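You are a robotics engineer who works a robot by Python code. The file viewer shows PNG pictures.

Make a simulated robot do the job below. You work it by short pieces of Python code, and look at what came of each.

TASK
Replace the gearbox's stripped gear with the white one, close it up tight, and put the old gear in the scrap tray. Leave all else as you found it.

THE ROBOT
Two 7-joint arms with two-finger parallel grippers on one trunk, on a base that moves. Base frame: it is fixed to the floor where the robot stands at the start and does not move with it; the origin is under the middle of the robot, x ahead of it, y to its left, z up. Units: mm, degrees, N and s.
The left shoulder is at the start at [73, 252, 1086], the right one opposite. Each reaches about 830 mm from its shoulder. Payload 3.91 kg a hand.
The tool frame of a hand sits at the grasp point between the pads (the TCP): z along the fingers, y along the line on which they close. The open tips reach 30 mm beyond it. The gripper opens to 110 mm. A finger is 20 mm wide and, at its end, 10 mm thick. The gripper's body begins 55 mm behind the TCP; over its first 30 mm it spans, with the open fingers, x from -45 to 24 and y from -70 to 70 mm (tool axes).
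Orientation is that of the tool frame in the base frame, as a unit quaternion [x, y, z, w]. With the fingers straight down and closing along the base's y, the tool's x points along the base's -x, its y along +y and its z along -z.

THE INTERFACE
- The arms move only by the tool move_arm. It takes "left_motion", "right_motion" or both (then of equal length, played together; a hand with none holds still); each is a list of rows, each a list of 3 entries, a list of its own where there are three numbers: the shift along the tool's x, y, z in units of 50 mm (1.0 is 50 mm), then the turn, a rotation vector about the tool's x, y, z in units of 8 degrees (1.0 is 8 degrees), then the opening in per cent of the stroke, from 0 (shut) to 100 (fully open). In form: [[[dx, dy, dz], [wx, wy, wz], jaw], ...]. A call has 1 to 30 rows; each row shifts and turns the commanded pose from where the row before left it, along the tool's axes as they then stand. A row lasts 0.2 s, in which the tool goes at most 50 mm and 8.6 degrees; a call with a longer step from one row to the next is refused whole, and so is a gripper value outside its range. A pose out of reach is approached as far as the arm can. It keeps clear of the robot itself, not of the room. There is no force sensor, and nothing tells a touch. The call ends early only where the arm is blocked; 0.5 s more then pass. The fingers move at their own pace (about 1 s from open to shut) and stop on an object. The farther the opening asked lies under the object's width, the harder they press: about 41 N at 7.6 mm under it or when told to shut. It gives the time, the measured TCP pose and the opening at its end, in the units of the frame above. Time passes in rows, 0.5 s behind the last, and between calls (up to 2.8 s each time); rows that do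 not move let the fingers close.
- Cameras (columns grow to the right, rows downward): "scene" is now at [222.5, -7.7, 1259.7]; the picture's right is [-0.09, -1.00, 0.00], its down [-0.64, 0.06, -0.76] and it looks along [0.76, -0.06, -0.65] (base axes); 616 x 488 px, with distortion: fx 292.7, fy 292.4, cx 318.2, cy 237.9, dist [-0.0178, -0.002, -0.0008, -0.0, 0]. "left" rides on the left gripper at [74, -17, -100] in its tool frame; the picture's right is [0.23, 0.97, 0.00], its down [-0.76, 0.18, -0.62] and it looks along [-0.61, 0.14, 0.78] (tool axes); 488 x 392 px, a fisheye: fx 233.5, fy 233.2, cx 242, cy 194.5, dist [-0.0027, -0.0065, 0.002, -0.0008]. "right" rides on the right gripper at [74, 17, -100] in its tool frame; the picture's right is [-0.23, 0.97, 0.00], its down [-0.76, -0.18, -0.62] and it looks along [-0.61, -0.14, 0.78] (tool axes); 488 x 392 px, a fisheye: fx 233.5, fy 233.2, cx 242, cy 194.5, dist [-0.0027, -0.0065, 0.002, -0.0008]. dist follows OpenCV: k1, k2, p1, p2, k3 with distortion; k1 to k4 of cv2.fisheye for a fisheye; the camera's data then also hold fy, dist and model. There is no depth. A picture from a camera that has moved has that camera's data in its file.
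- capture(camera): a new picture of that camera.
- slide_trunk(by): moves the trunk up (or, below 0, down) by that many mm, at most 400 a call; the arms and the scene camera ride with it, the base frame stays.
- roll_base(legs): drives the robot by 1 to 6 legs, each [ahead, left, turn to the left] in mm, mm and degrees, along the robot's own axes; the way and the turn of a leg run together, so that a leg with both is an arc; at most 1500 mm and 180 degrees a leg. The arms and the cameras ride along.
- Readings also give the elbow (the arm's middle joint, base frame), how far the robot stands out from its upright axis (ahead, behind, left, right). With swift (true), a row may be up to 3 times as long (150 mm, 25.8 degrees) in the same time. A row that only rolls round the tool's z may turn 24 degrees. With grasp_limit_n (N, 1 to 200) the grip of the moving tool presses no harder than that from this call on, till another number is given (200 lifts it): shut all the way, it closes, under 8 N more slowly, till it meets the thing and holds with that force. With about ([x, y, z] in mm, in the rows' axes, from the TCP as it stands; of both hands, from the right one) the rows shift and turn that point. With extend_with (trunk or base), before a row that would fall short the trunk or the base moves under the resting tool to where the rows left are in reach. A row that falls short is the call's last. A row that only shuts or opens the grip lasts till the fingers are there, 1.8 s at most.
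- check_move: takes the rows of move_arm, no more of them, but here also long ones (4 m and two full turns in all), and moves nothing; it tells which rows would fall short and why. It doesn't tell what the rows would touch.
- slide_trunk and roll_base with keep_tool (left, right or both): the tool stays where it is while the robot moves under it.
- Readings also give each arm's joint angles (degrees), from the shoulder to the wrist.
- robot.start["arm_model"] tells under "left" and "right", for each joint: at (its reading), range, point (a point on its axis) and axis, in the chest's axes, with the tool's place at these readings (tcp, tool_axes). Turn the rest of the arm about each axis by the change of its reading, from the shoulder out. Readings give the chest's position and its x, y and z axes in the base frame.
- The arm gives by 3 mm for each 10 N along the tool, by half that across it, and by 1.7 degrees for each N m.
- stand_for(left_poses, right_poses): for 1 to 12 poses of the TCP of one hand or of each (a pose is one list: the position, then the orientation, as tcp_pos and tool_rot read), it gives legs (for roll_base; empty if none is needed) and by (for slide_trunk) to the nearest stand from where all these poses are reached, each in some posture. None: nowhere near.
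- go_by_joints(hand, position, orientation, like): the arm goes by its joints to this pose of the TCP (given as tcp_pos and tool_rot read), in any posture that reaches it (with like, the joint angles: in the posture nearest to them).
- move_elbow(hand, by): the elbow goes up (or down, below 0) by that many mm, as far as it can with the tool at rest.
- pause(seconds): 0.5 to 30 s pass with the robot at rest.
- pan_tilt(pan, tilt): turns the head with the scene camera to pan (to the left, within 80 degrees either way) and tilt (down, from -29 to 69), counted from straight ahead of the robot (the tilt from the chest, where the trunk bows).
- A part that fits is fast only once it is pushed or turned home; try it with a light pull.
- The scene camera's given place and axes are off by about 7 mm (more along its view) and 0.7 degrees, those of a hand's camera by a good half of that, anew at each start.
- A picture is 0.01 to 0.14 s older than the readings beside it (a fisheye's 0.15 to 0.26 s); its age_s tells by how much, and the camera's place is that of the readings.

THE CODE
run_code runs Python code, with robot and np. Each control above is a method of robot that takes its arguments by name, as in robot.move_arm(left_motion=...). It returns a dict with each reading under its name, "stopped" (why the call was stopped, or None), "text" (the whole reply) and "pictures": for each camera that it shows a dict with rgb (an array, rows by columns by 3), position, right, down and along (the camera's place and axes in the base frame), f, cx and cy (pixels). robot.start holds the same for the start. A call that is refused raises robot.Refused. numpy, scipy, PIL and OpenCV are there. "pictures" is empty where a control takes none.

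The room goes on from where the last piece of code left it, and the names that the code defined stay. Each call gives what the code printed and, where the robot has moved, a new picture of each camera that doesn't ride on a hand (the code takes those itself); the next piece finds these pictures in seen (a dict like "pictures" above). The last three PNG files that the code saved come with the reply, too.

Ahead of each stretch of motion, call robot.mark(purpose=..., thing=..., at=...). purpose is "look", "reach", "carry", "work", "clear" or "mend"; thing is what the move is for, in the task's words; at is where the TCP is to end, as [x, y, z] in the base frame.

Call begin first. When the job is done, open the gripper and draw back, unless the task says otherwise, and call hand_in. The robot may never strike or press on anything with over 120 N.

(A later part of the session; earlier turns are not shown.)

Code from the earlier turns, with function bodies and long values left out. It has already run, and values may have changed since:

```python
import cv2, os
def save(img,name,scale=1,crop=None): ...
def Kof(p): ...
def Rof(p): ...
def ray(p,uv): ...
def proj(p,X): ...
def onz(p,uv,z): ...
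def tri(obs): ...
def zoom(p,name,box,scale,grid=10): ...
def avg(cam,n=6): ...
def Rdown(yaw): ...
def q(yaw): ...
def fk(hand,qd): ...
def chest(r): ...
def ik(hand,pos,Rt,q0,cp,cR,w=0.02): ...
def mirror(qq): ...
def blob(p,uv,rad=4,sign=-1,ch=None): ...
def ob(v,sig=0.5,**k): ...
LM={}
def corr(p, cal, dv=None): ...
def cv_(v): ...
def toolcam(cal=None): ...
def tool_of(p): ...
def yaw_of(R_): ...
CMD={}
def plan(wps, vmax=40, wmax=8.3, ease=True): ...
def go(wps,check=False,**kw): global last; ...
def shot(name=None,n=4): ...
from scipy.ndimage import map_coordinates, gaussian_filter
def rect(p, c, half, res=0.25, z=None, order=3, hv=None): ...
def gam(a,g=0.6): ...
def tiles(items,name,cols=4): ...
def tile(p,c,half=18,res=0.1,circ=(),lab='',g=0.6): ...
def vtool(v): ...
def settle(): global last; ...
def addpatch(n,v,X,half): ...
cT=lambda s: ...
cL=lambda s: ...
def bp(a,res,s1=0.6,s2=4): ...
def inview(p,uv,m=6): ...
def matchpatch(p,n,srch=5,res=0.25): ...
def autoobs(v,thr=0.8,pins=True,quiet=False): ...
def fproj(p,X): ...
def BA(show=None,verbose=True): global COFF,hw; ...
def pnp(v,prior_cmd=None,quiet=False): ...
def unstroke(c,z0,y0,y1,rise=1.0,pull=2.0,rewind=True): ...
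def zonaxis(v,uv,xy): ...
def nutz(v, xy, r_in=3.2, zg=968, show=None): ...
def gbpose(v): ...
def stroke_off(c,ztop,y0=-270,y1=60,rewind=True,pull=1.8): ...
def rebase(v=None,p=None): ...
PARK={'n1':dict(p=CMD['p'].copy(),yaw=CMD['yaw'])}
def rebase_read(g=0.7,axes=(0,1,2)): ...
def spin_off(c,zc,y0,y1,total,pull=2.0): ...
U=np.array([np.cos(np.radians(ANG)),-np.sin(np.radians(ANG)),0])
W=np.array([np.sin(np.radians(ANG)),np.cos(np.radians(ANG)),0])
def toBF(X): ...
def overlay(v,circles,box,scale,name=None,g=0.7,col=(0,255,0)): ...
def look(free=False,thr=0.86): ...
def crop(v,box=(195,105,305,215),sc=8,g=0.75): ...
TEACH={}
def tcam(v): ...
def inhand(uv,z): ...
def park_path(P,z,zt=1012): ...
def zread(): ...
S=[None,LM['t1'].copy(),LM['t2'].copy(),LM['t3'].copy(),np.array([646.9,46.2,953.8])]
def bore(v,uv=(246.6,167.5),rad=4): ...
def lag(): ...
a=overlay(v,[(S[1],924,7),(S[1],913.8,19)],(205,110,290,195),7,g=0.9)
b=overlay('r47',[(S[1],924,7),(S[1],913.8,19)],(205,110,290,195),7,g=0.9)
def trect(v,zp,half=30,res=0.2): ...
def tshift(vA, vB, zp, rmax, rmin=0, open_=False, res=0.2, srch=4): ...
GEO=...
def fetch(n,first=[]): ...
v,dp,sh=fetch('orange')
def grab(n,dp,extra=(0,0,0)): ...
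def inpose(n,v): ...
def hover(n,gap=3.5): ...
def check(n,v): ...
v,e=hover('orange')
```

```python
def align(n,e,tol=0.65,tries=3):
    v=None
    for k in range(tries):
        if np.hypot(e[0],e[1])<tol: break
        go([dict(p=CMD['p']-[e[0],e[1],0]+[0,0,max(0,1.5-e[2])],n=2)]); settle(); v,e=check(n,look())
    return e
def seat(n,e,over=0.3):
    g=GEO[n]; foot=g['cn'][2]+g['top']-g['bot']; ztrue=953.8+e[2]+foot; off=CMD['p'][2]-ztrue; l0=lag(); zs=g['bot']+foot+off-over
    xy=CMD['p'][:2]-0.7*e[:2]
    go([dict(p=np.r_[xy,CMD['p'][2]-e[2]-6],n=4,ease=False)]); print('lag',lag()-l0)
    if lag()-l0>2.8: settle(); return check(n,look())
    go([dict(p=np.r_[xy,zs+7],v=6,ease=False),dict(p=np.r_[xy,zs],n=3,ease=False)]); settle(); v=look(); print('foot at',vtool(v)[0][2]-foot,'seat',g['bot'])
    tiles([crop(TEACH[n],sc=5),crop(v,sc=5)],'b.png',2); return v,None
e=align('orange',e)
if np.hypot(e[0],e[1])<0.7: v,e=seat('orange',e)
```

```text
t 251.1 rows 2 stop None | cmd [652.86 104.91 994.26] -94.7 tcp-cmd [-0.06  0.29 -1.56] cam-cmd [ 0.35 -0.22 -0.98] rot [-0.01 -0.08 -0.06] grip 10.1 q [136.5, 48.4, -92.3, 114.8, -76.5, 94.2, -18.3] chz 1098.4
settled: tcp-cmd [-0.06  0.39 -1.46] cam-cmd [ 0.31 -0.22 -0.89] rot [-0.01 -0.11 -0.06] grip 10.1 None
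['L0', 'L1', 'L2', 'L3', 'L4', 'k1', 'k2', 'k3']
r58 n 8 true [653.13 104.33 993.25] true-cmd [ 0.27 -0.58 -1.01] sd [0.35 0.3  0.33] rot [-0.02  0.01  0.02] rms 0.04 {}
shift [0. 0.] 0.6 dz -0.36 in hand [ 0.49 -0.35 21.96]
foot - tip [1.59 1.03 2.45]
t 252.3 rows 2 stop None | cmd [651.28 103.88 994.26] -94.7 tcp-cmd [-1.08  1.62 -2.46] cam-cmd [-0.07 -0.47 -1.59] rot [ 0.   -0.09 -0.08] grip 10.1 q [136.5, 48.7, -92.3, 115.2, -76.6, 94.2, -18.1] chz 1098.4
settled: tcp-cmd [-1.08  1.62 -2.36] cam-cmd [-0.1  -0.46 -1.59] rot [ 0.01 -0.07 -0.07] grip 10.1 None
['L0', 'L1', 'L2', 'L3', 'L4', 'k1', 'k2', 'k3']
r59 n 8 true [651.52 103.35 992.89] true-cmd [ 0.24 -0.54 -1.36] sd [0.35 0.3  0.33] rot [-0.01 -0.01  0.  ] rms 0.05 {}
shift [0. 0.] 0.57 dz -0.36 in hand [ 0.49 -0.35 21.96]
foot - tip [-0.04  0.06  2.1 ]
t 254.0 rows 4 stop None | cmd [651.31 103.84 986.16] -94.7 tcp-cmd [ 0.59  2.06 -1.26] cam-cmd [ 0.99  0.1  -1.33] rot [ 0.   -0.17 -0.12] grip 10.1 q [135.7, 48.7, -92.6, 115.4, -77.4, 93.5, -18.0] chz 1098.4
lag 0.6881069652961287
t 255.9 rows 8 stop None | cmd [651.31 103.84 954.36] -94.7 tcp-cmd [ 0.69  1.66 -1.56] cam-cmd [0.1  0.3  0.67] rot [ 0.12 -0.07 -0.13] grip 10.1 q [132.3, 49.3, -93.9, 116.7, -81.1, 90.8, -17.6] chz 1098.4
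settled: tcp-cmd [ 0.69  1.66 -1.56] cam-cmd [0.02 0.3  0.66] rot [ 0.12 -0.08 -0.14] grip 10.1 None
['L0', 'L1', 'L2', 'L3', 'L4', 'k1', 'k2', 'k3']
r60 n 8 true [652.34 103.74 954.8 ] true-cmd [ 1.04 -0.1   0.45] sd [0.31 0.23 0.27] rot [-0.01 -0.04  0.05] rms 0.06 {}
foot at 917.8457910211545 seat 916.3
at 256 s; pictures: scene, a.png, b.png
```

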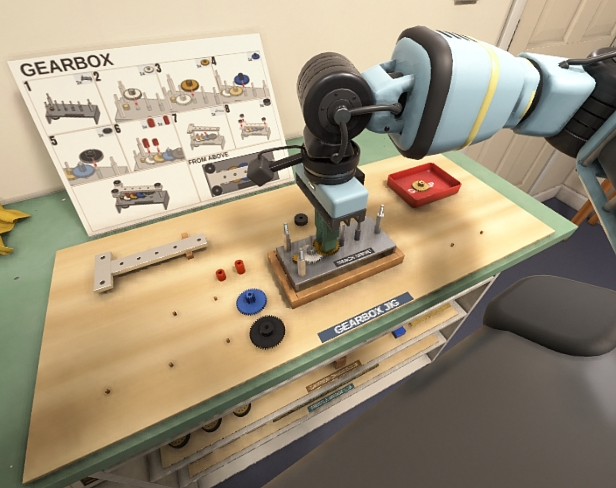

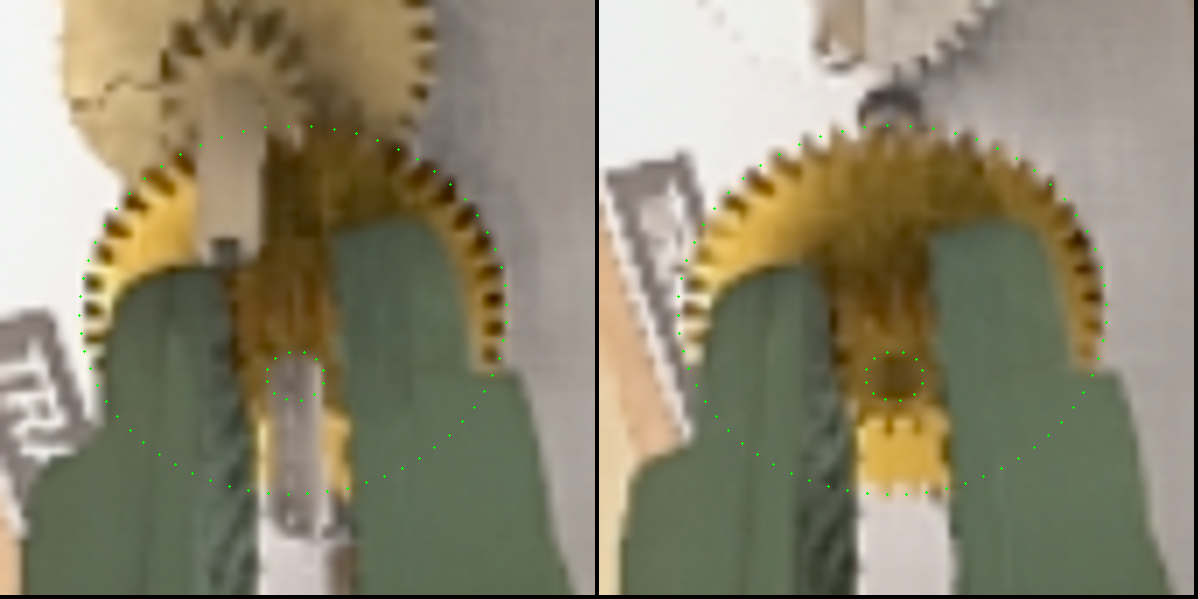

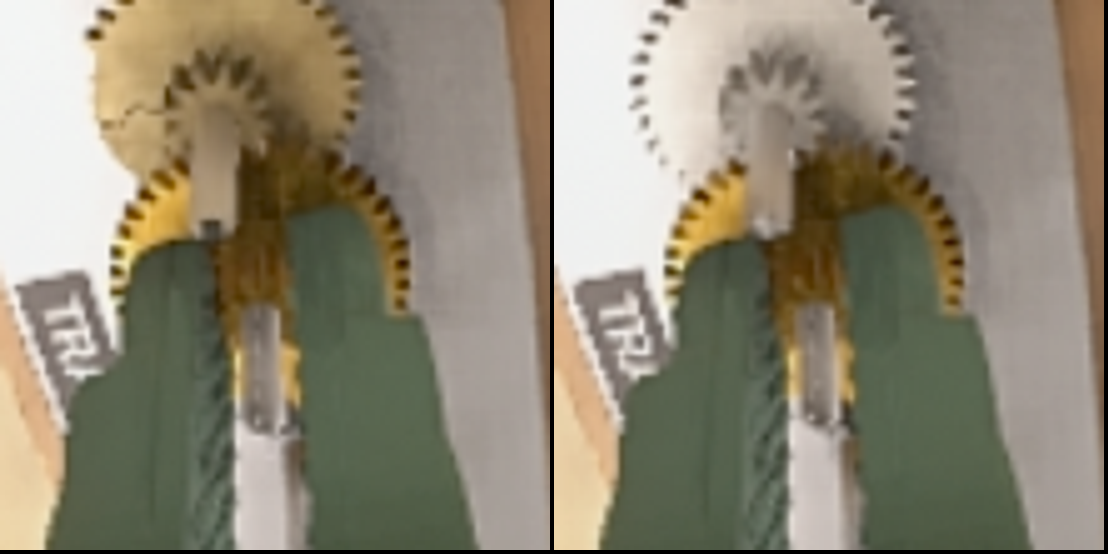

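```python
go([dict(p=CMD['p']+[0,0,-1.5],n=1),dict(n=1),dict(jaw=28,n=1)]); settle(); v=look()
M=[(S[2],931.3,7),(S[2],921.3,21),(S[1],953.8,1.2),(S[2],953.8,1.2),(LM['st2'],965.8,2),(LM['st1'],965.8,2)]
tiles([overlay(x,M,(185,80,305,200),5,g=0.8) for x in('r43',v)],'a.png',2)
def wshift(vA,vB,X,half,srch=3,res=0.1):
    a=bp(rect(cv_(vA),X,half+5,res),res,0.4,2.5); m=int(5/res); a=a[m:-m,m:-m]; b=bp(rect(cv_(vB),X,half+srch+5,res),res,0.4,2.5)[m:-m,m:-m]
    c=cv2.matchTemplate(b,a,cv2.TM_CCOEFF_NORMED); i,j=np.unravel_index(c.argmax(),c.shape); k=c.shape[0]//2
    return np.array([-(i-k)*res,-(j-k)*res]),round(float(c.max()),2)
for n,X,h in(('T0',LM['Tbl']-3*U-3*W,5),('t1',S[1],3),('st2',LM['st2'],4),('st1',LM['st1'],4),('cBL',LM['cBL']-[0,0,0],4)): print(n,wshift('r43',v,X,h))
```

```text
t 257.2 rows 3 stop None | cmd [651.31 103.84 952.86] -94.7 tcp-cmd [-0.91  0.46 -0.76] cam-cmd [ 1.45 -2.07  0.79] rot [ 0.04 -0.26 -0.05] grip 28.5 q [132.2, 49.5, -94.0, 117.0, -81.4, 90.7, -17.6] chz 1098.4
settled: tcp-cmd [-0.91  0.56 -0.76] cam-cmd [ 1.52 -2.04  0.85] rot [ 0.   -0.24 -0.04] grip 28.5 None
['L0', 'L1', 'L2', 'L3', 'L4', 'k1', 'k2', 'k3']
r61 n 8 true [651.59 102.68 953.48] true-cmd [ 0.29 -1.16  0.62] sd [0.3  0.23 0.27] rot [ 0.03  0.02 -0.05] rms 0.04 {}
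T0 (array([0.4, 0. ]), 0.98)
t1 (array([ 0.4, -0.4]), 0.82)
st2 (array([0.8, 0.1]), 0.91)
st1 (array([1. , 0.2]), 0.96)
cBL (array([-0.1, -0.1]), 0.91)
at 258 s; pictures: scene, a.png
```

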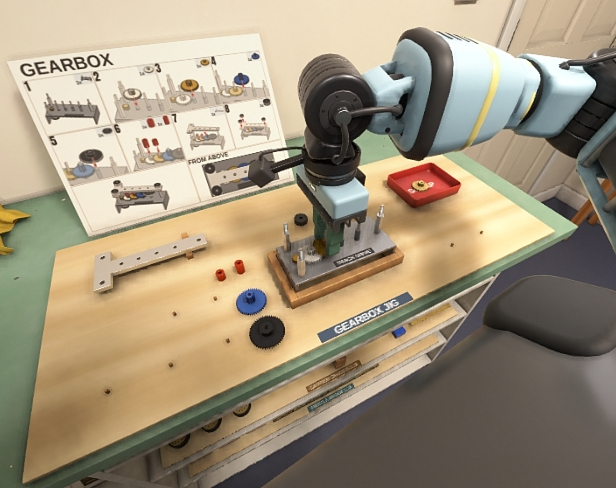

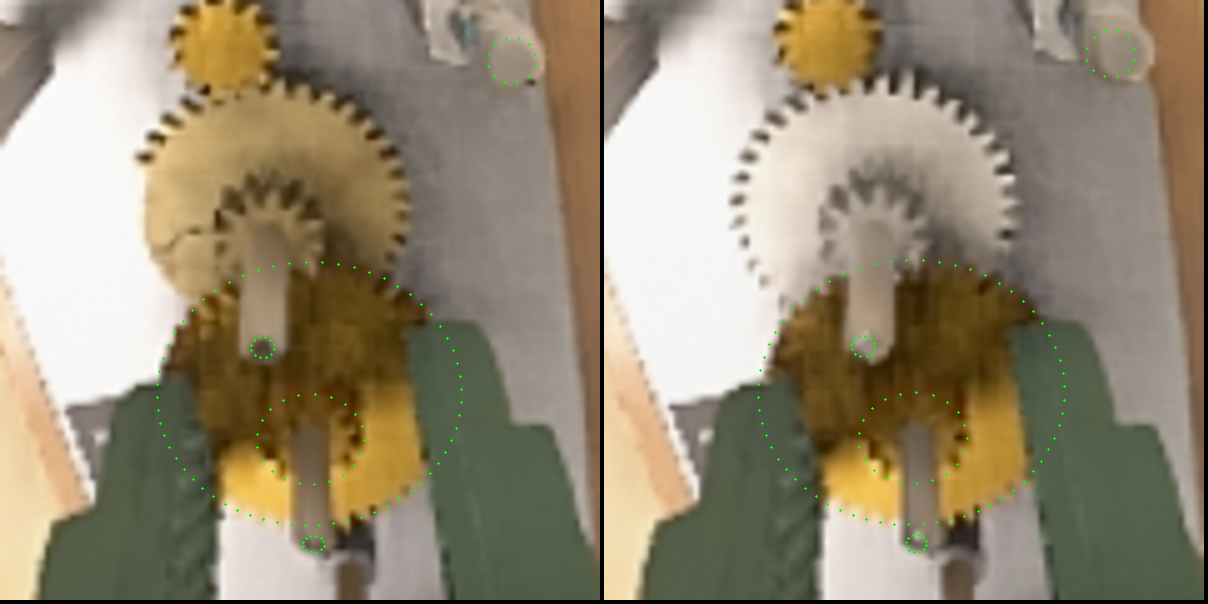

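```python
REFS=['r24','r25','r27','r30','r31','r34','r35','r36','r39','r40','r43','r44','r47','r48']
GF=[('Ta',(LM['Tbl']+LM['Tfl'])/2-2*W,7),('Tb',LM['T1'],6.5),('Tc',LM['T2'],6.5),('Td',(LM['Tbr']+LM['Tfr'])/2+3*W,7),('st1',LM['st1'],3.5),('st2',LM['st2'],3.5),('mp',np.array([655.6,153.5,914.5]),7)]
GF=[g for g in GF if g[0]!='mp']
S0=[None]+[s.copy() for s in S[1:]]; GB=np.zeros(3); PIV=np.array([650.,100])
def gbT(X,gb=None):
    gb=GB if gb is None else gb; X=np.array(X,float); d=X[:2]-PIV; X[:2]+=gb[:2]+np.radians(gb[2])*np.array([-d[1],d[0]]); return X
def isgreen(p,X,h):
    a=rect(p,X,h,0.5).astype(int); return ((a[...,1]>a[...,0]+10)&(a[...,1]>a[...,2]+4)).mean()>0.03
def gbfit(v,extra=()):
    global GB,S
    p=cv_(v); A=[];b=[]; out={}
    for n,X,h in list(GF)+list(extra):
        if not inview(p,proj(p,X),10) or isgreen(p,X,h): continue
        cand=[r_ for r_ in REFS if inview(cv_(r_),proj(cv_(r_),X),10) and not isgreen(cv_(r_),X,h)]
        dirn=lambda q:(q['position']-X)/np.linalg.norm(q['position']-X)
        cand=sorted(cand,key=lambda r_:np.linalg.norm(dirn(cv_(r_))-dirn(p)))[:3]
        res=[wshift(r_,v,X,h) for r_ in cand]; res=[r_ for r_ in res if r_[1]>0.85]
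        if not res: continue
        s=np.mean([r_[0] for r_ in res],0); out[n]=tuple(s.round(2)); d=X[:2]-PIV; w=1/0.2
        A+=[[w,0,-w*np.radians(1)*d[1]],[0,w,w*np.radians(1)*d[0]]]; b+=[w*s[0],w*s[1]]
    A+=list(np.diag([1/0.6,1/0.6,1/0.35])); b+=list(GB/[0.6,0.6,0.35]); A=np.array(A);b=np.array(b)
    x=np.linalg.lstsq(A,b,rcond=None)[0]; w=1/np.sqrt(1+((A@x-b)/1.5)**2); GB=np.linalg.lstsq(A*w[:,None],b*w,rcond=None)[0]
    S=[None]+[gbT(s) for s in S0[1:]]; print('gearbox',GB,out)
gbfit(v); gbfit(v)
check0=check
def check(n,v): gbfit(v); return check0(n,v)
robot.mark(purpose='reach',thing='blue gear',at=[float(a) for a in PARK['blue']['p']])
v,dp,sh=fetch('blue')
```

```text
gearbox [ 0.54  0.14 -0.32] {'Ta': (0.6, 0.1), 'Tc': (0.4, 0.6), 'Td': (0.1, 0.3), 'st1': (0.97, 0.23), 'st2': (0.8, 0.0)}
gearbox [ 0.55  0.14 -0.33] {'Ta': (0.6, 0.1), 'Tc': (0.4, 0.6), 'Td': (0.1, 0.3), 'st1': (0.97, 0.23), 'st2': (0.8, 0.0)}
t 260.7 rows 13 stop None | cmd [650.   238.   906.11] -94.7 tcp-cmd [ 0.1   2.7  -1.71] cam-cmd [ 0.87  0.62 -0.09] rot [ 0.06 -0.25 -0.1 ] grip 28.5 q [129.4, 26.9, -98.3, 109.6, -84.4, 83.3, -3.0] chz 1095.6
settled: tcp-cmd [ 0.    2.8  -1.31] cam-cmd [0.8  0.67 0.27] rot [ 0.09 -0.26 -0.09] grip 28.5 None
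['pC', 'pE', 'pB']
r62 n 3 true [650.77 238.33 907.42] true-cmd [0.77 0.33 1.31] sd [0.28 0.23 0.58] rot [0.04 0.   0.06] rms 0.38 {}
pose diff [1.44 1.6  2.31] part shift in tool [-0.6 -1.6] 0.81
at 261 s; pictures: scene, b.png
```

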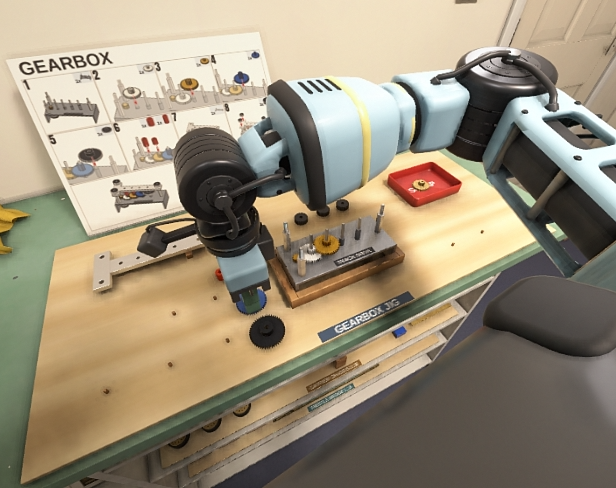

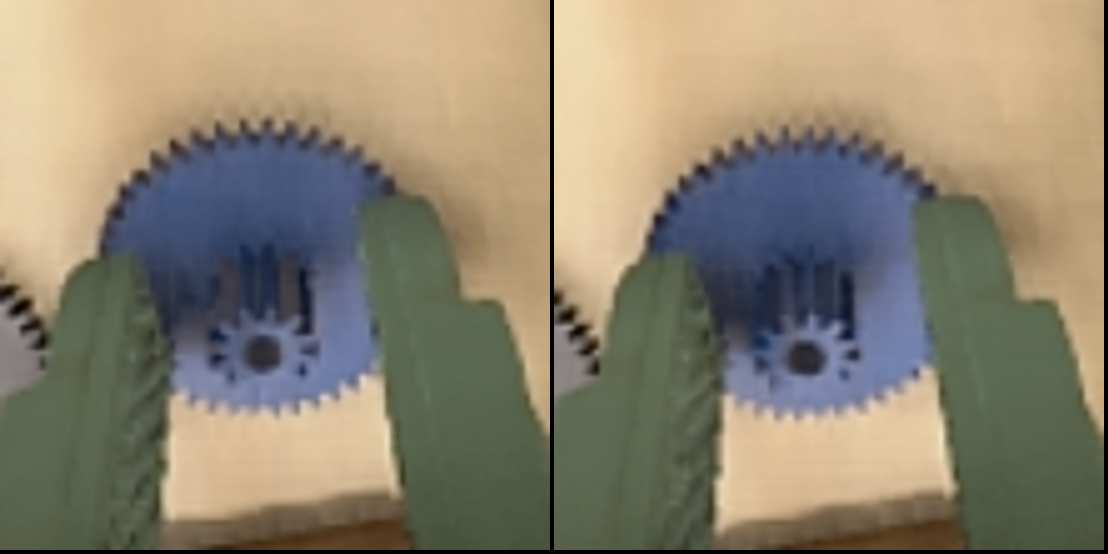

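```python
def useref(n,vr):
    global dp
    autoobs(vr,quiet=True); pnp(vr,None,True); PARK[n]['view']=vr; dp=vtool(v)[0]-vtool(vr)[0]; print('pose diff to held view',dp)
useref('blue','r41')
v=grab('blue',dp*[0.9,0.8,1]); inpose('blue',v)
robot.mark(purpose='carry',thing='blue gear',at=[650,76,962])
v,e=hover('blue',4.5)
```

```text
pose diff to held view [2.26 0.93 0.42]
t 261.9 rows 2 stop None | cmd [647.97 237.25 905.7 ] -94.7 tcp-cmd [-0.07  3.35 -0.4 ] cam-cmd [ 0.82  0.27 -0.43] rot [ 0.01 -0.3  -0.08] grip 10.0 q [129.4, 27.1, -98.2, 110.1, -84.5, 83.2, -2.7] chz 1095.6
settled: tcp-cmd [-0.17  3.45 -0.4 ] cam-cmd [ 0.75  0.36 -0.4 ] rot [ 0.   -0.26 -0.07] grip 10.0 None
['pB', 'pC', 'pE']
r63 n 3 true [648.64 237.67 907.51] true-cmd [0.68 0.41 1.81] sd [0.3  0.23 0.66] rot [0.05 0.   0.05] rms 0.44 {}
shift [-0.4  0. ] 0.61 dz 0.5 in hand [-0.54 -0.65 16.76]
t 265.4 rows 13 stop None | cmd [650.39  76.69 997.36] -94.7 tcp-cmd [-0.79  0.61 -1.66] cam-cmd [-1.53  0.96 -1.42] rot [ 0.13  0.26 -0.11] grip 10.0 q [136.4, 52.9, -91.6, 115.5, -76.4, 95.8, -21.7] chz 1097.3
settled: tcp-cmd [-0.89  0.61 -1.56] cam-cmd [-1.59  0.88 -1.34] rot [ 0.14  0.24 -0.1 ] grip 10.0 None
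['T0', 'T1', 'L0', 'L1', 'L2', 'L3', 'L4', 'k1', 'k2', 'k3']
r64 n 10 true [649.75  76.27 996.09] true-cmd [-0.64 -0.42 -1.27] sd [0.25 0.25 0.32] rot [-0.03 -0.04  0.08] rms 0.11 {}
gearbox [ 0.27  0.   -0.2 ] {'Ta': (0.3, 0.07), 'Tb': (0.2, 0.2), 'st1': (0.3, 0.0), 'st2': (0.6, -0.1)}
shift [-0.6  0. ] 0.63 dz 0.5 in hand [-0.74 -0.65 16.76]
foot - tip [-0.57 -0.41  3.27]
at 266 s; pictures: scene, a.png
```

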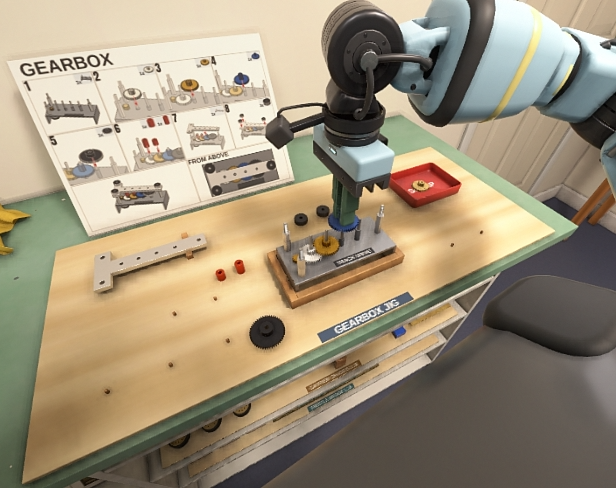

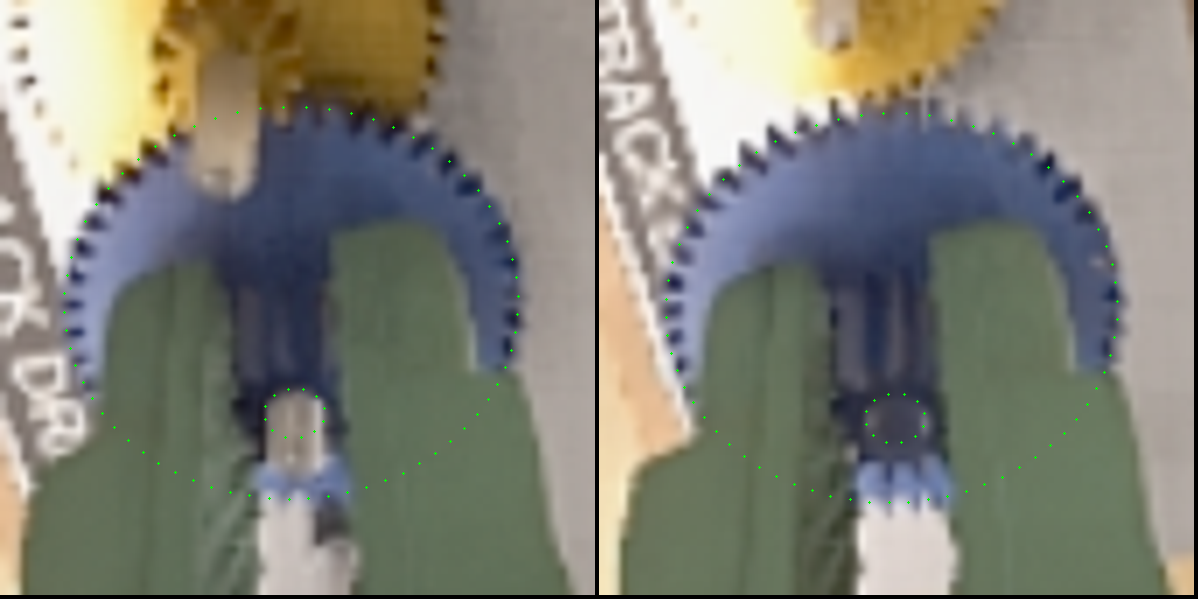

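```python
v,e=seat('blue',e,over=0.9)
```

```text
t 266.9 rows 4 stop None | cmd [650.79  76.98 988.09] -94.7 tcp-cmd [-0.19 -0.98 -0.39] cam-cmd [-0.14 -1.32  0.79] rot [-0.03  0.35 -0.07] grip 10.0 q [135.6, 52.9, -91.9, 115.6, -77.2, 95.2, -21.8] chz 1096.5
lag 1.7898557278014096
t 268.6 rows 7 stop None | cmd [650.79  76.98 962.89] -94.7 tcp-cmd [-0.49  0.72  0.01] cam-cmd [-0.51 -1.04  0.5 ] rot [ 0.02  0.28 -0.07] grip 10.0 q [132.8, 53.3, -92.9, 116.8, -80.2, 92.9, -21.3] chz 1096.4
settled: tcp-cmd [-0.49  0.72 -0.09] cam-cmd [-0.5  -1.05  0.41] rot [ 0.01  0.27 -0.07] grip 10.0 None
['T0', 'L0', 'L1', 'L2', 'L3', 'L4', 'k1', 'k2', 'k3']
r65 n 9 true [650.11  76.32 963.33] true-cmd [-0.68 -0.66  0.45] sd [0.25 0.21 0.27] rot [-0.02 -0.08  0.05] rms 0.11 {}
foot at 924.2707849702783 seat 923.5
at 269 s; pictures: scene, b.png
```

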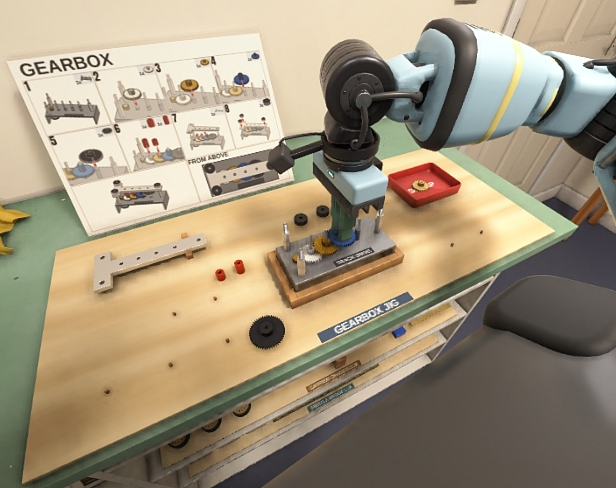

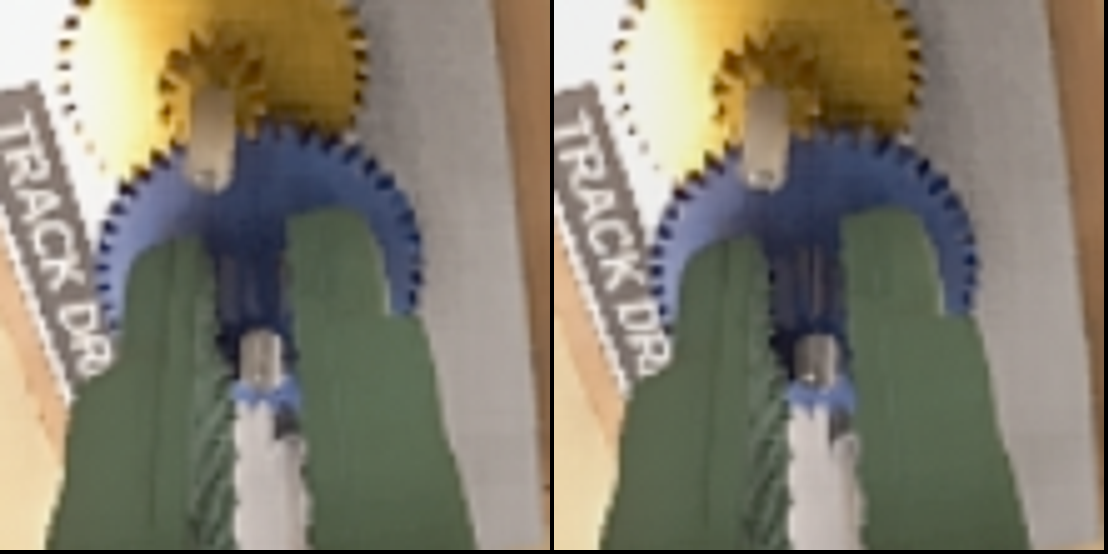

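```python
def release(n,dn,ref,M):
    go([dict(p=CMD['p']+[0,0,-dn],n=1),dict(n=1),dict(jaw=32 if n=='black' else 28,n=1)]); settle(); v=look(); gbfit(v)
    tiles([overlay(ref,[(S0[i],z,r_) for i,z,r_ in M],(195,100,305,210),5,g=0.7),overlay(v,[(S[i],z,r_) for i,z,r_ in M],(195,100,305,210),5,g=0.7)],'a.png',2); return v
v=release('blue',0.8,'r39',[(3,945.8,7),(3,928.3,22.5),(3,953.8,1.2),(2,953.8,1.2)])
robot.mark(purpose='reach',thing='black gear',at=[float(a) for a in PARK['black']['p']])
v,dp,sh=fetch('black'); useref('black','r37')
```

```text
t 270.0 rows 3 stop None | cmd [650.79  76.98 962.09] -94.7 tcp-cmd [ 0.31  2.52 -0.19] cam-cmd [-0.25  0.11  0.51] rot [-0.1   0.45 -0.19] grip 28.1 q [132.7, 53.2, -93.0, 116.8, -80.3, 92.9, -21.3] chz 1096.6
settled: tcp-cmd [0.31 2.32 0.01] cam-cmd [-0.3  -0.07  0.69] rot [-0.08  0.42 -0.19] grip 28.1 None
['T0', 'L0', 'L1', 'L2', 'L3', 'L4', 'k1', 'k2', 'k3']
r66 n 9 true [650.79  77.36 962.66] true-cmd [-0.    0.39  0.57] sd [0.27 0.21 0.27] rot [-0.   -0.13  0.13] rms 0.15 {}
gearbox [ 0.43  0.16 -0.06] {'Ta': (0.45, 0.05), 'Tb': (0.4, 0.35), 'st1': (0.4, 0.1), 'st2': (0.6, 0.2)}
t 273.6 rows 14 stop None | cmd [592.  237.  904.6] -94.7 tcp-cmd [0.2 2.1 0.1] cam-cmd [ 0.32 -0.17  0.49] rot [ 0.    0.22 -0.12] grip 32.1 q [130.1, 28.5, -98.1, 121.1, -84.6, 82.7, 6.8] chz 1096.2
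settled: tcp-cmd [0.  2.  0.3] cam-cmd [ 0.02 -0.25  0.67] rot [ 0.01  0.22 -0.11] grip 32.1 None
['pC', 'pE']
r67 n 2 true [592.38 236.44 906.24] true-cmd [ 0.38 -0.56  1.64] sd [0.28 0.31 0.72] rot [ 0.01 -0.02  0.04] rms 0.45 {}
pose diff [ 0.12 -0.08  1.12] part shift in tool [0.6 0. ] 0.88
pose diff to held view [ 0.11 -0.09  1.13]
at 274 s; pictures: scene, a.png, b.png
```

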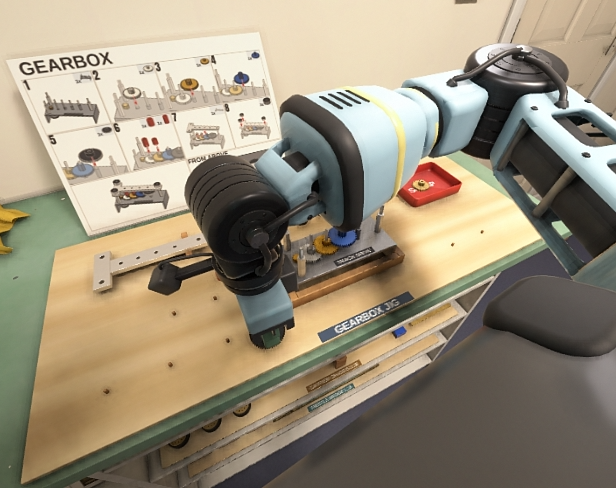

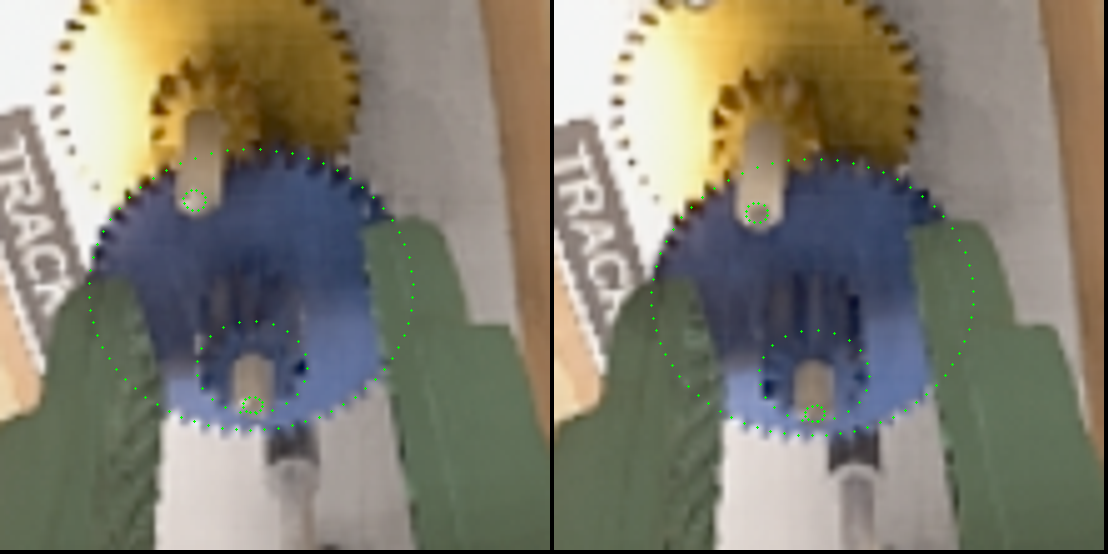

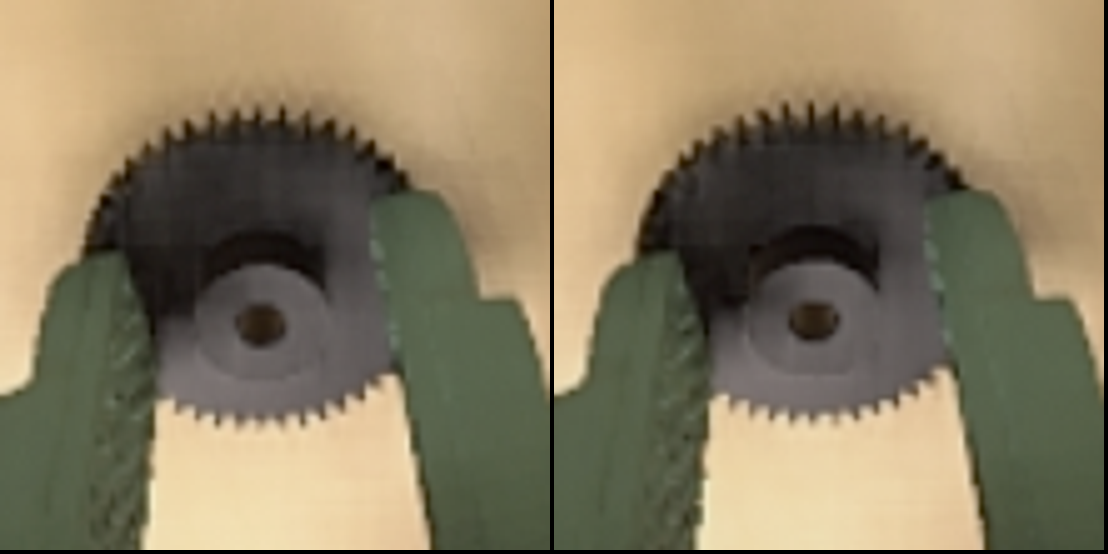

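```python
v=grab('black',dp*[0,0,1]); inpose('black',v)
robot.mark(purpose='carry',thing='black gear',at=[647,46.4,967.5])
v,e=hover('black',4.5)
```

```text
t 274.8 rows 2 stop None | cmd [592.   237.   903.47] -94.7 tcp-cmd [0.3  1.2  1.13] cam-cmd [ 1.08 -0.38  0.11] rot [ 0.06  0.14 -0.1 ] grip 17.2 q [129.9, 28.6, -98.1, 121.1, -84.8, 82.6, 6.7] chz 1096.3
settled: tcp-cmd [0.3  1.2  1.03] cam-cmd [ 1.02 -0.4   0.12] rot [ 0.05  0.12 -0.09] grip 17.2 None
['pC', 'pE']
r68 n 2 true [593.03 236.36 905.41] true-cmd [ 1.03 -0.64  1.94] sd [0.3  0.33 0.86] rot [ 0.02 -0.02  0.05] rms 0.54 {}
shift [0.2 0. ] 0.63 dz 0.3 in hand [-0.16 -0.06 23.18]
t 278.4 rows 14 stop None | cmd [647.35  46.51 995.68] -94.7 tcp-cmd [ 1.15  0.69 -0.38] cam-cmd [ 0.46  0.12 -0.31] rot [ 0.05  0.31 -0.16] grip 17.2 q [138.1, 57.4, -92.7, 115.8, -76.2, 96.7, -25.9] chz 1094.2
settled: tcp-cmd [1.25 0.99 0.02] cam-cmd [0.55 0.42 0.07] rot [ 0.05  0.26 -0.16] grip 17.2 None
['T0', 'T1', 'T2', 'L0', 'L1', 'L2', 'L3', 'L4', 'k1', 'k2', 'k3']
r69 n 11 true [647.69  46.15 995.83] true-cmd [ 0.34 -0.36  0.15] sd [0.23 0.23 0.31] rot [-0.06 -0.1   0.1 ] rms 0.12 {}
gearbox [0.22 0.03 0.05] {'Ta': (0.3, 0.0), 'Tb': (0.25, 0.2), 'Tc': (0.2, -0.23), 'st1': (0.1, 0.0)}
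shift [0.2 0. ] 0.73 dz 0.3 in hand [-0.16 -0.06 23.18]
foot - tip [ 0.35 -0.23  4.65]
at 279 s; pictures: scene, a.png
```

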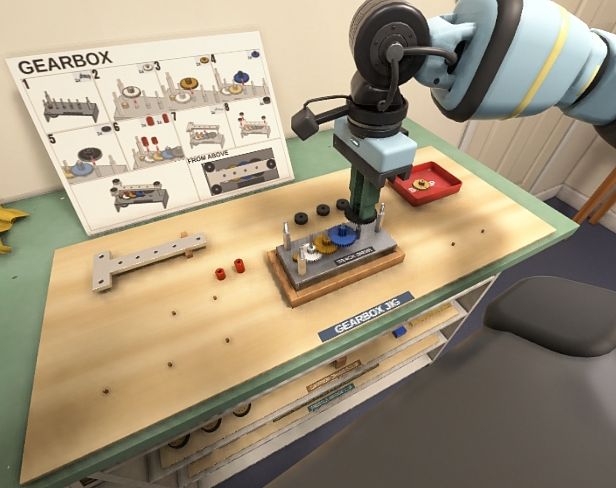

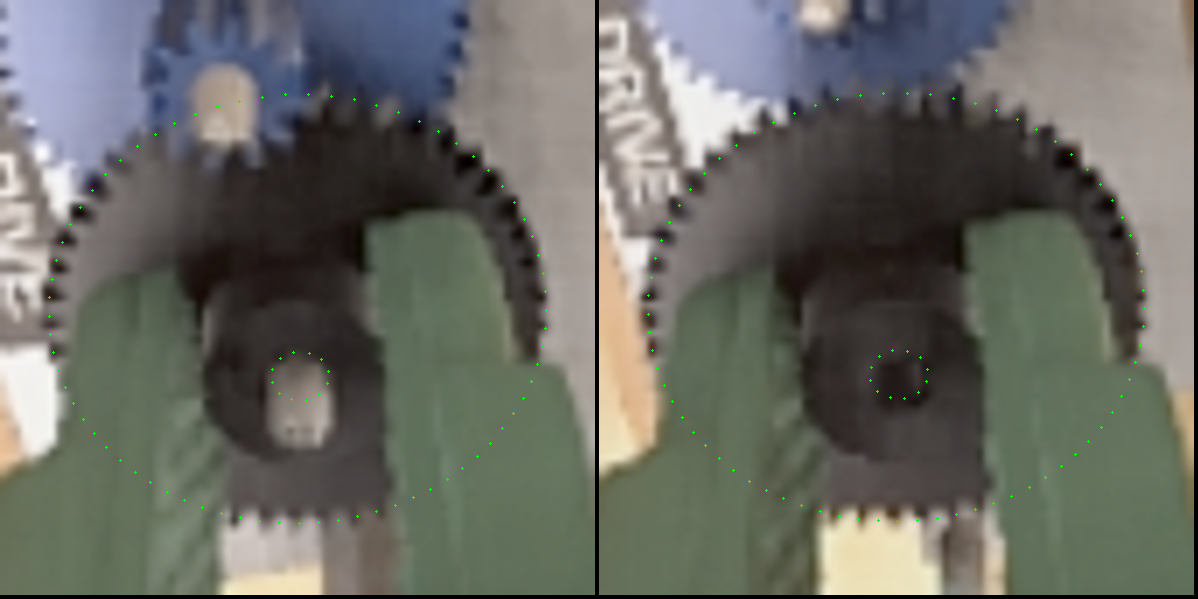

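```python
v,e=seat('black',e,over=1.2)
```

```text
t 280.1 rows 4 stop None | cmd [647.11  46.67 985.02] -94.7 tcp-cmd [ 0.09  1.73 -2.42] cam-cmd [ 0.28  0.01 -1.35] rot [-0.21  0.27 -0.16] grip 17.2 q [136.8, 57.4, -93.2, 116.6, -77.7, 95.6, -25.3] chz 1094.2
lag -1.4922223535065768
t 281.2 rows 5 stop None | cmd [647.11  46.67 966.62] -94.7 tcp-cmd [0.39 1.13 0.08] cam-cmd [1.21 0.18 0.2 ] rot [-0.11  0.19 -0.17] grip 17.2 q [134.9, 57.8, -93.8, 117.3, -79.6, 94.0, -25.3] chz 1094.3
settled: tcp-cmd [0.39 1.13 0.08] cam-cmd [1.15 0.24 0.21] rot [-0.14  0.16 -0.17] grip 17.2 None
['T0', 'T1', 'L0', 'L1', 'L2', 'L3', 'L4', 'k1', 'k2', 'k3']
r70 n 10 true [647.49  46.54 967.64] true-cmd [ 0.38 -0.13  1.02] sd [0.22 0.23 0.28] rot [ 0.1  -0.14  0.  ] rms 0.33 {}
foot at 930.2665778807198 seat 930.6
at 282 s; pictures: scene, b.png
```

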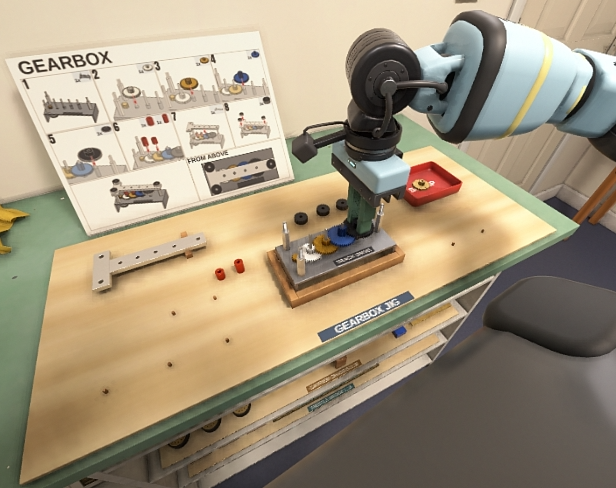

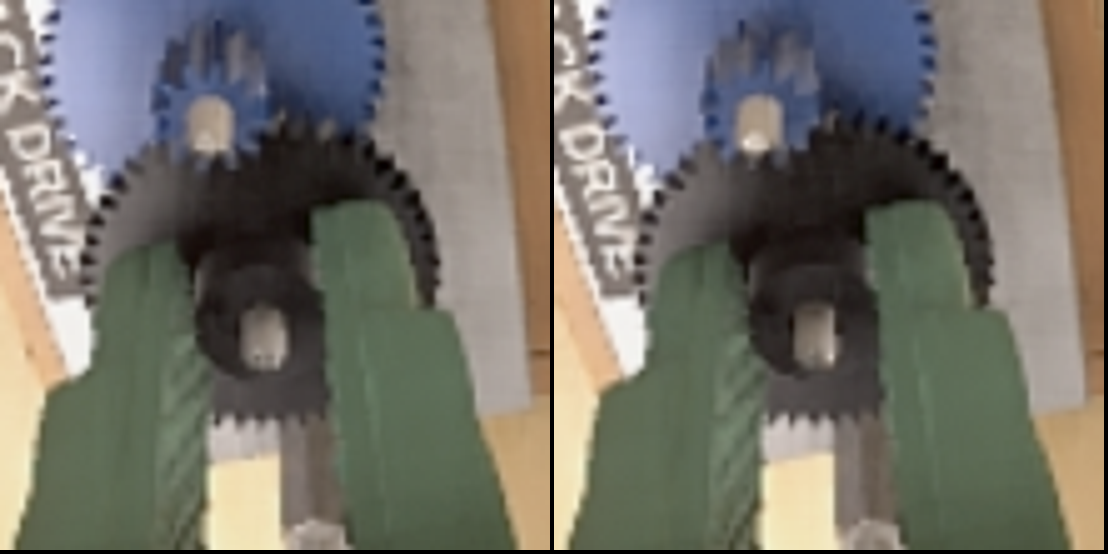

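```python
go([dict(jaw=32,n=1)]); settle(); v=look(); gbfit(v)
M=[(4,944.8,9),(4,935.3,24.5),(4,953.8,1.2),(3,953.8,1.2)]
tiles([overlay('r34',[(S0[i],z,r_) for i,z,r_ in M],(195,100,305,210),5,g=0.7),overlay(v,[(S[i],z,r_) for i,z,r_ in M],(195,100,305,210),5,g=0.7)],'a.png',2)
robot.mark(purpose='reach',thing='spacer',at=[float(a) for a in PARK['sp1']['p']])
v,dp,sh=fetch('sp1')
```

```text
t 282.3 rows 1 stop None | cmd [647.11  46.67 966.62] -94.7 tcp-cmd [ 1.99  1.53 -0.22] cam-cmd [0.08 1.88 1.52] rot [-0.11 -0.    0.34] grip 31.9 q [134.9, 57.8, -93.7, 117.5, -79.7, 93.9, -25.5] chz 1094.3
settled: tcp-cmd [ 1.99  1.53 -0.22] cam-cmd [0.1  1.82 1.49] rot [-0.09 -0.01  0.34] grip 31.9 None
['T0', 'T1', 'L0', 'L1', 'L2', 'L3', 'L4', 'k1', 'k2', 'k3']
r71 n 10 true [647.3   48.03 967.56] true-cmd [0.19 1.36 0.94] sd [0.21 0.22 0.28] rot [ 0.07 -0.15 -0.01] rms 0.32 {}
gearbox [ 0.38  0.51 -0.07] {'Ta': (0.4, 0.5), 'Tb': (0.4, 0.6), 'Tc': (0.3, 0.6)}
t 286.0 rows 14 stop None | cmd [715.  228.  906.8] -94.7 tcp-cmd [ 0.   0.8 -0.9] cam-cmd [-0.14 -0.38 -0.41] rot [-0.18  0.15  0.37] grip 28.4 q [127.6, 25.1, -96.9, 95.7, -84.2, 85.5, -15.3] chz 1094.7
settled: tcp-cmd [ 0.   0.8 -0.9] cam-cmd [-0.15 -0.34 -0.34] rot [-0.16  0.15  0.36] grip 28.4 None
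['L0', 'pB', 'pC', 'pE']
r72 n 4 true [713.84 227.95 906.61] true-cmd [-1.16 -0.05 -0.19] sd [0.32 0.28 0.46] rot [ 0.11 -0.03  0.07] rms 0.24 {}
pose diff [ 0.07 -0.48  0.27] part shift in tool [ 0.8 -0.2] 0.92
at 286 s; pictures: scene, a.png, b.png
```

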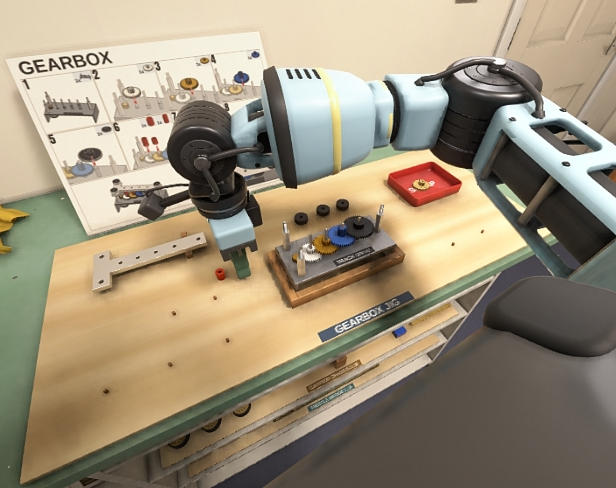

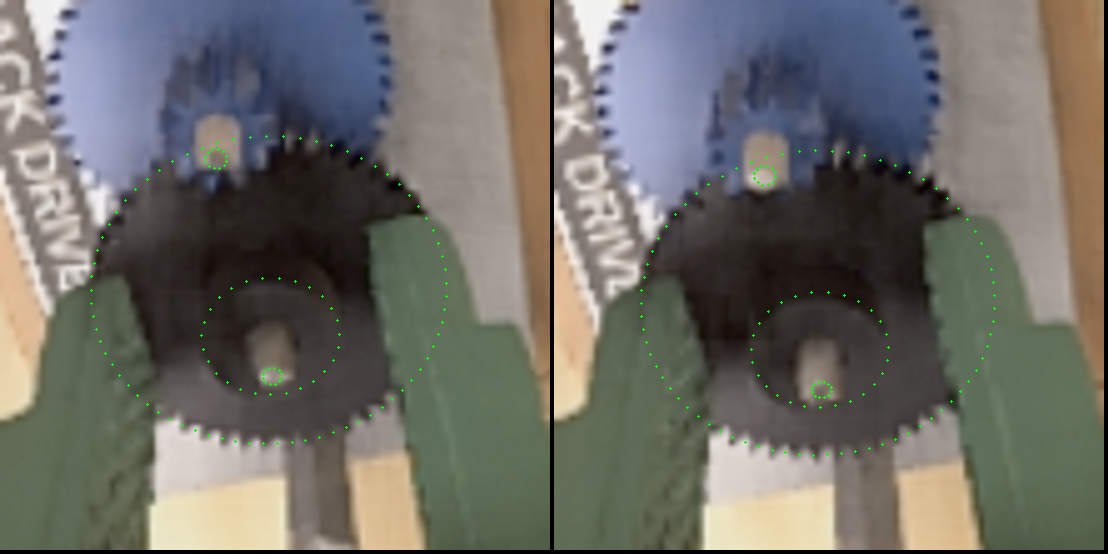

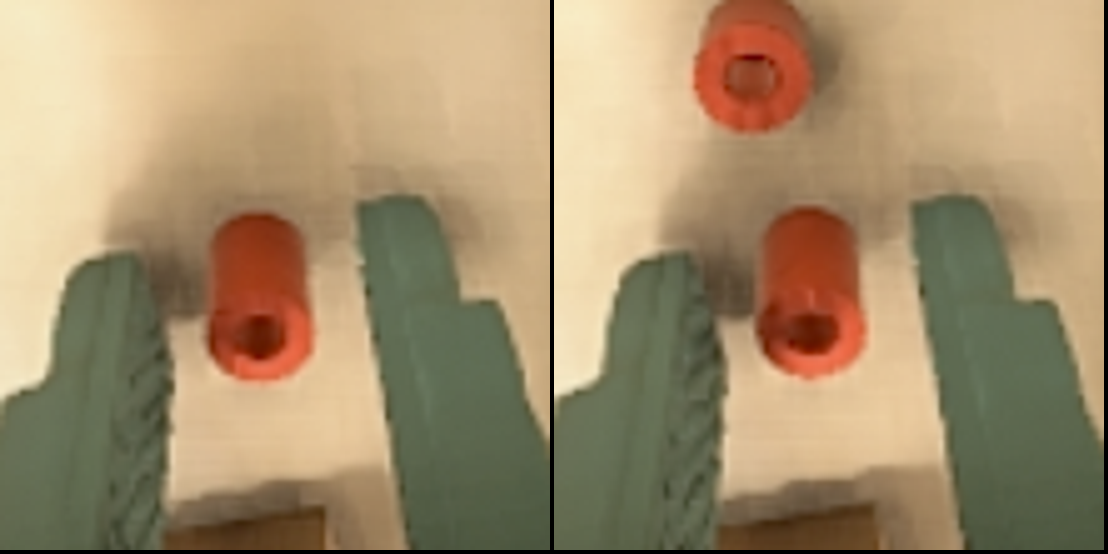

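```python
def redfit(v,ztop,zfoot,r_=6.35):
    tc=tcam(v); im=tc['rgb'].astype(float); red=(im[...,0]-0.5*(im[...,1]+im[...,2]))/(im.sum(2)+30); red=gaussian_filter(red,0.4); out=[]
    cam=tc['position']; a0=np.arctan2(cam[1],cam[0])
    for z,base in((zfoot,a0),(ztop,a0+np.pi)):
        th=base+np.radians(np.linspace(-50,50,25)); best=(-9,0,0)
        for x in np.arange(-4,4,0.05):
            y=-0.45; e=[]
            for rr in(r_-0.6,r_+0.6):
                uv=fproj(tc,np.c_[x+rr*np.cos(th),y+rr*np.sin(th),np.full(len(th),z)]); e.append(map_coordinates(red,[uv[:,1],uv[:,0]],order=1))
            best=max(best,((e[0]-e[1]).mean(),x,y))
        out.append(round(best[1],2))
    return out
print('teach',redfit('r27',16.1,38.4),redfit('r28',16.1,38.4),'sp2',redfit('r32',19.35,34.35))
inpose0=inpose
def inpose(n,v):
    if n[:2]!='sp': return inpose0(n,v)
    g=GEO[n]; zt=g['c'][2]+g['dz']; xf,xt=redfit(v,zt,zt+g['top']-g['bot']); g['cn']=np.array([xf,-0.5,zt]); print('foot x',xf,'top x',xt,'dz',g['dz']); return g['cn']
v=grab('sp1',dp*[1,1,0]+[0,-0.6,0]); inpose('sp1',v)
robot.mark(purpose='carry',thing='spacer',at=[654,129,962.5])
v,e=hover('sp1',4.5)
```

```text
teach [1.2, 1.35] [1.2, 1.05] sp2 [-0.25, -0.6]
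t 287.1 rows 2 stop None | cmd [714.93 229.08 906.8 ] -94.7 tcp-cmd [-1.73  3.12 -0.2 ] cam-cmd [-0.4   0.1  -0.32] rot [-0.11  0.12  0.31] grip 12.6 q [127.6, 24.9, -96.9, 95.6, -84.2, 85.5, -15.2] chz 1094.7
settled: tcp-cmd [-1.73  3.22 -0.2 ] cam-cmd [-0.45  0.18 -0.32] rot [-0.11  0.1   0.32] grip 12.6 None
['L0', 'pB', 'pC', 'pE']
r73 n 4 true [713.71 229.23 906.48] true-cmd [-1.22  0.15 -0.32] sd [0.31 0.28 0.46] rot [ 0.08 -0.03  0.1 ] rms 0.27 {}
foot x 1.45 top x 1.2 dz 0.1445991406800431
t 290.2 rows 11 stop None | cmd [654.44 128.6  996.85] -94.7 tcp-cmd [0.16 2.2  0.65] cam-cmd [-0.6  -0.74  0.49] rot [-0.06  0.15  0.27] grip 12.6 q [135.5, 44.3, -90.4, 113.2, -76.2, 95.0, -15.9] chz 1098.1
settled: tcp-cmd [0.16 2.1  0.65] cam-cmd [-0.61 -0.86  0.42] rot [-0.08  0.16  0.28] grip 12.6 None
['L0', 'L1', 'L2', 'L3', 'L4', 'k1', 'k2', 'k3', 'cFL', 'cBL']
r74 n 10 true [654.71 128.36 997.58] true-cmd [ 0.27 -0.24  0.73] sd [0.32 0.28 0.36] rot [ 0.01 -0.01  0.03] rms 0.26 {}
gearbox [ 0.11  0.8  -0.5 ] {'st1': (0.4, 1.2), 'st2': (0.75, 0.35)}
foot x 1.45 top x 1.45 dz 0.1445991406800431
foot - tip [ 0.21 -0.55  5.15]
at 291 s; pictures: scene, a.png
```

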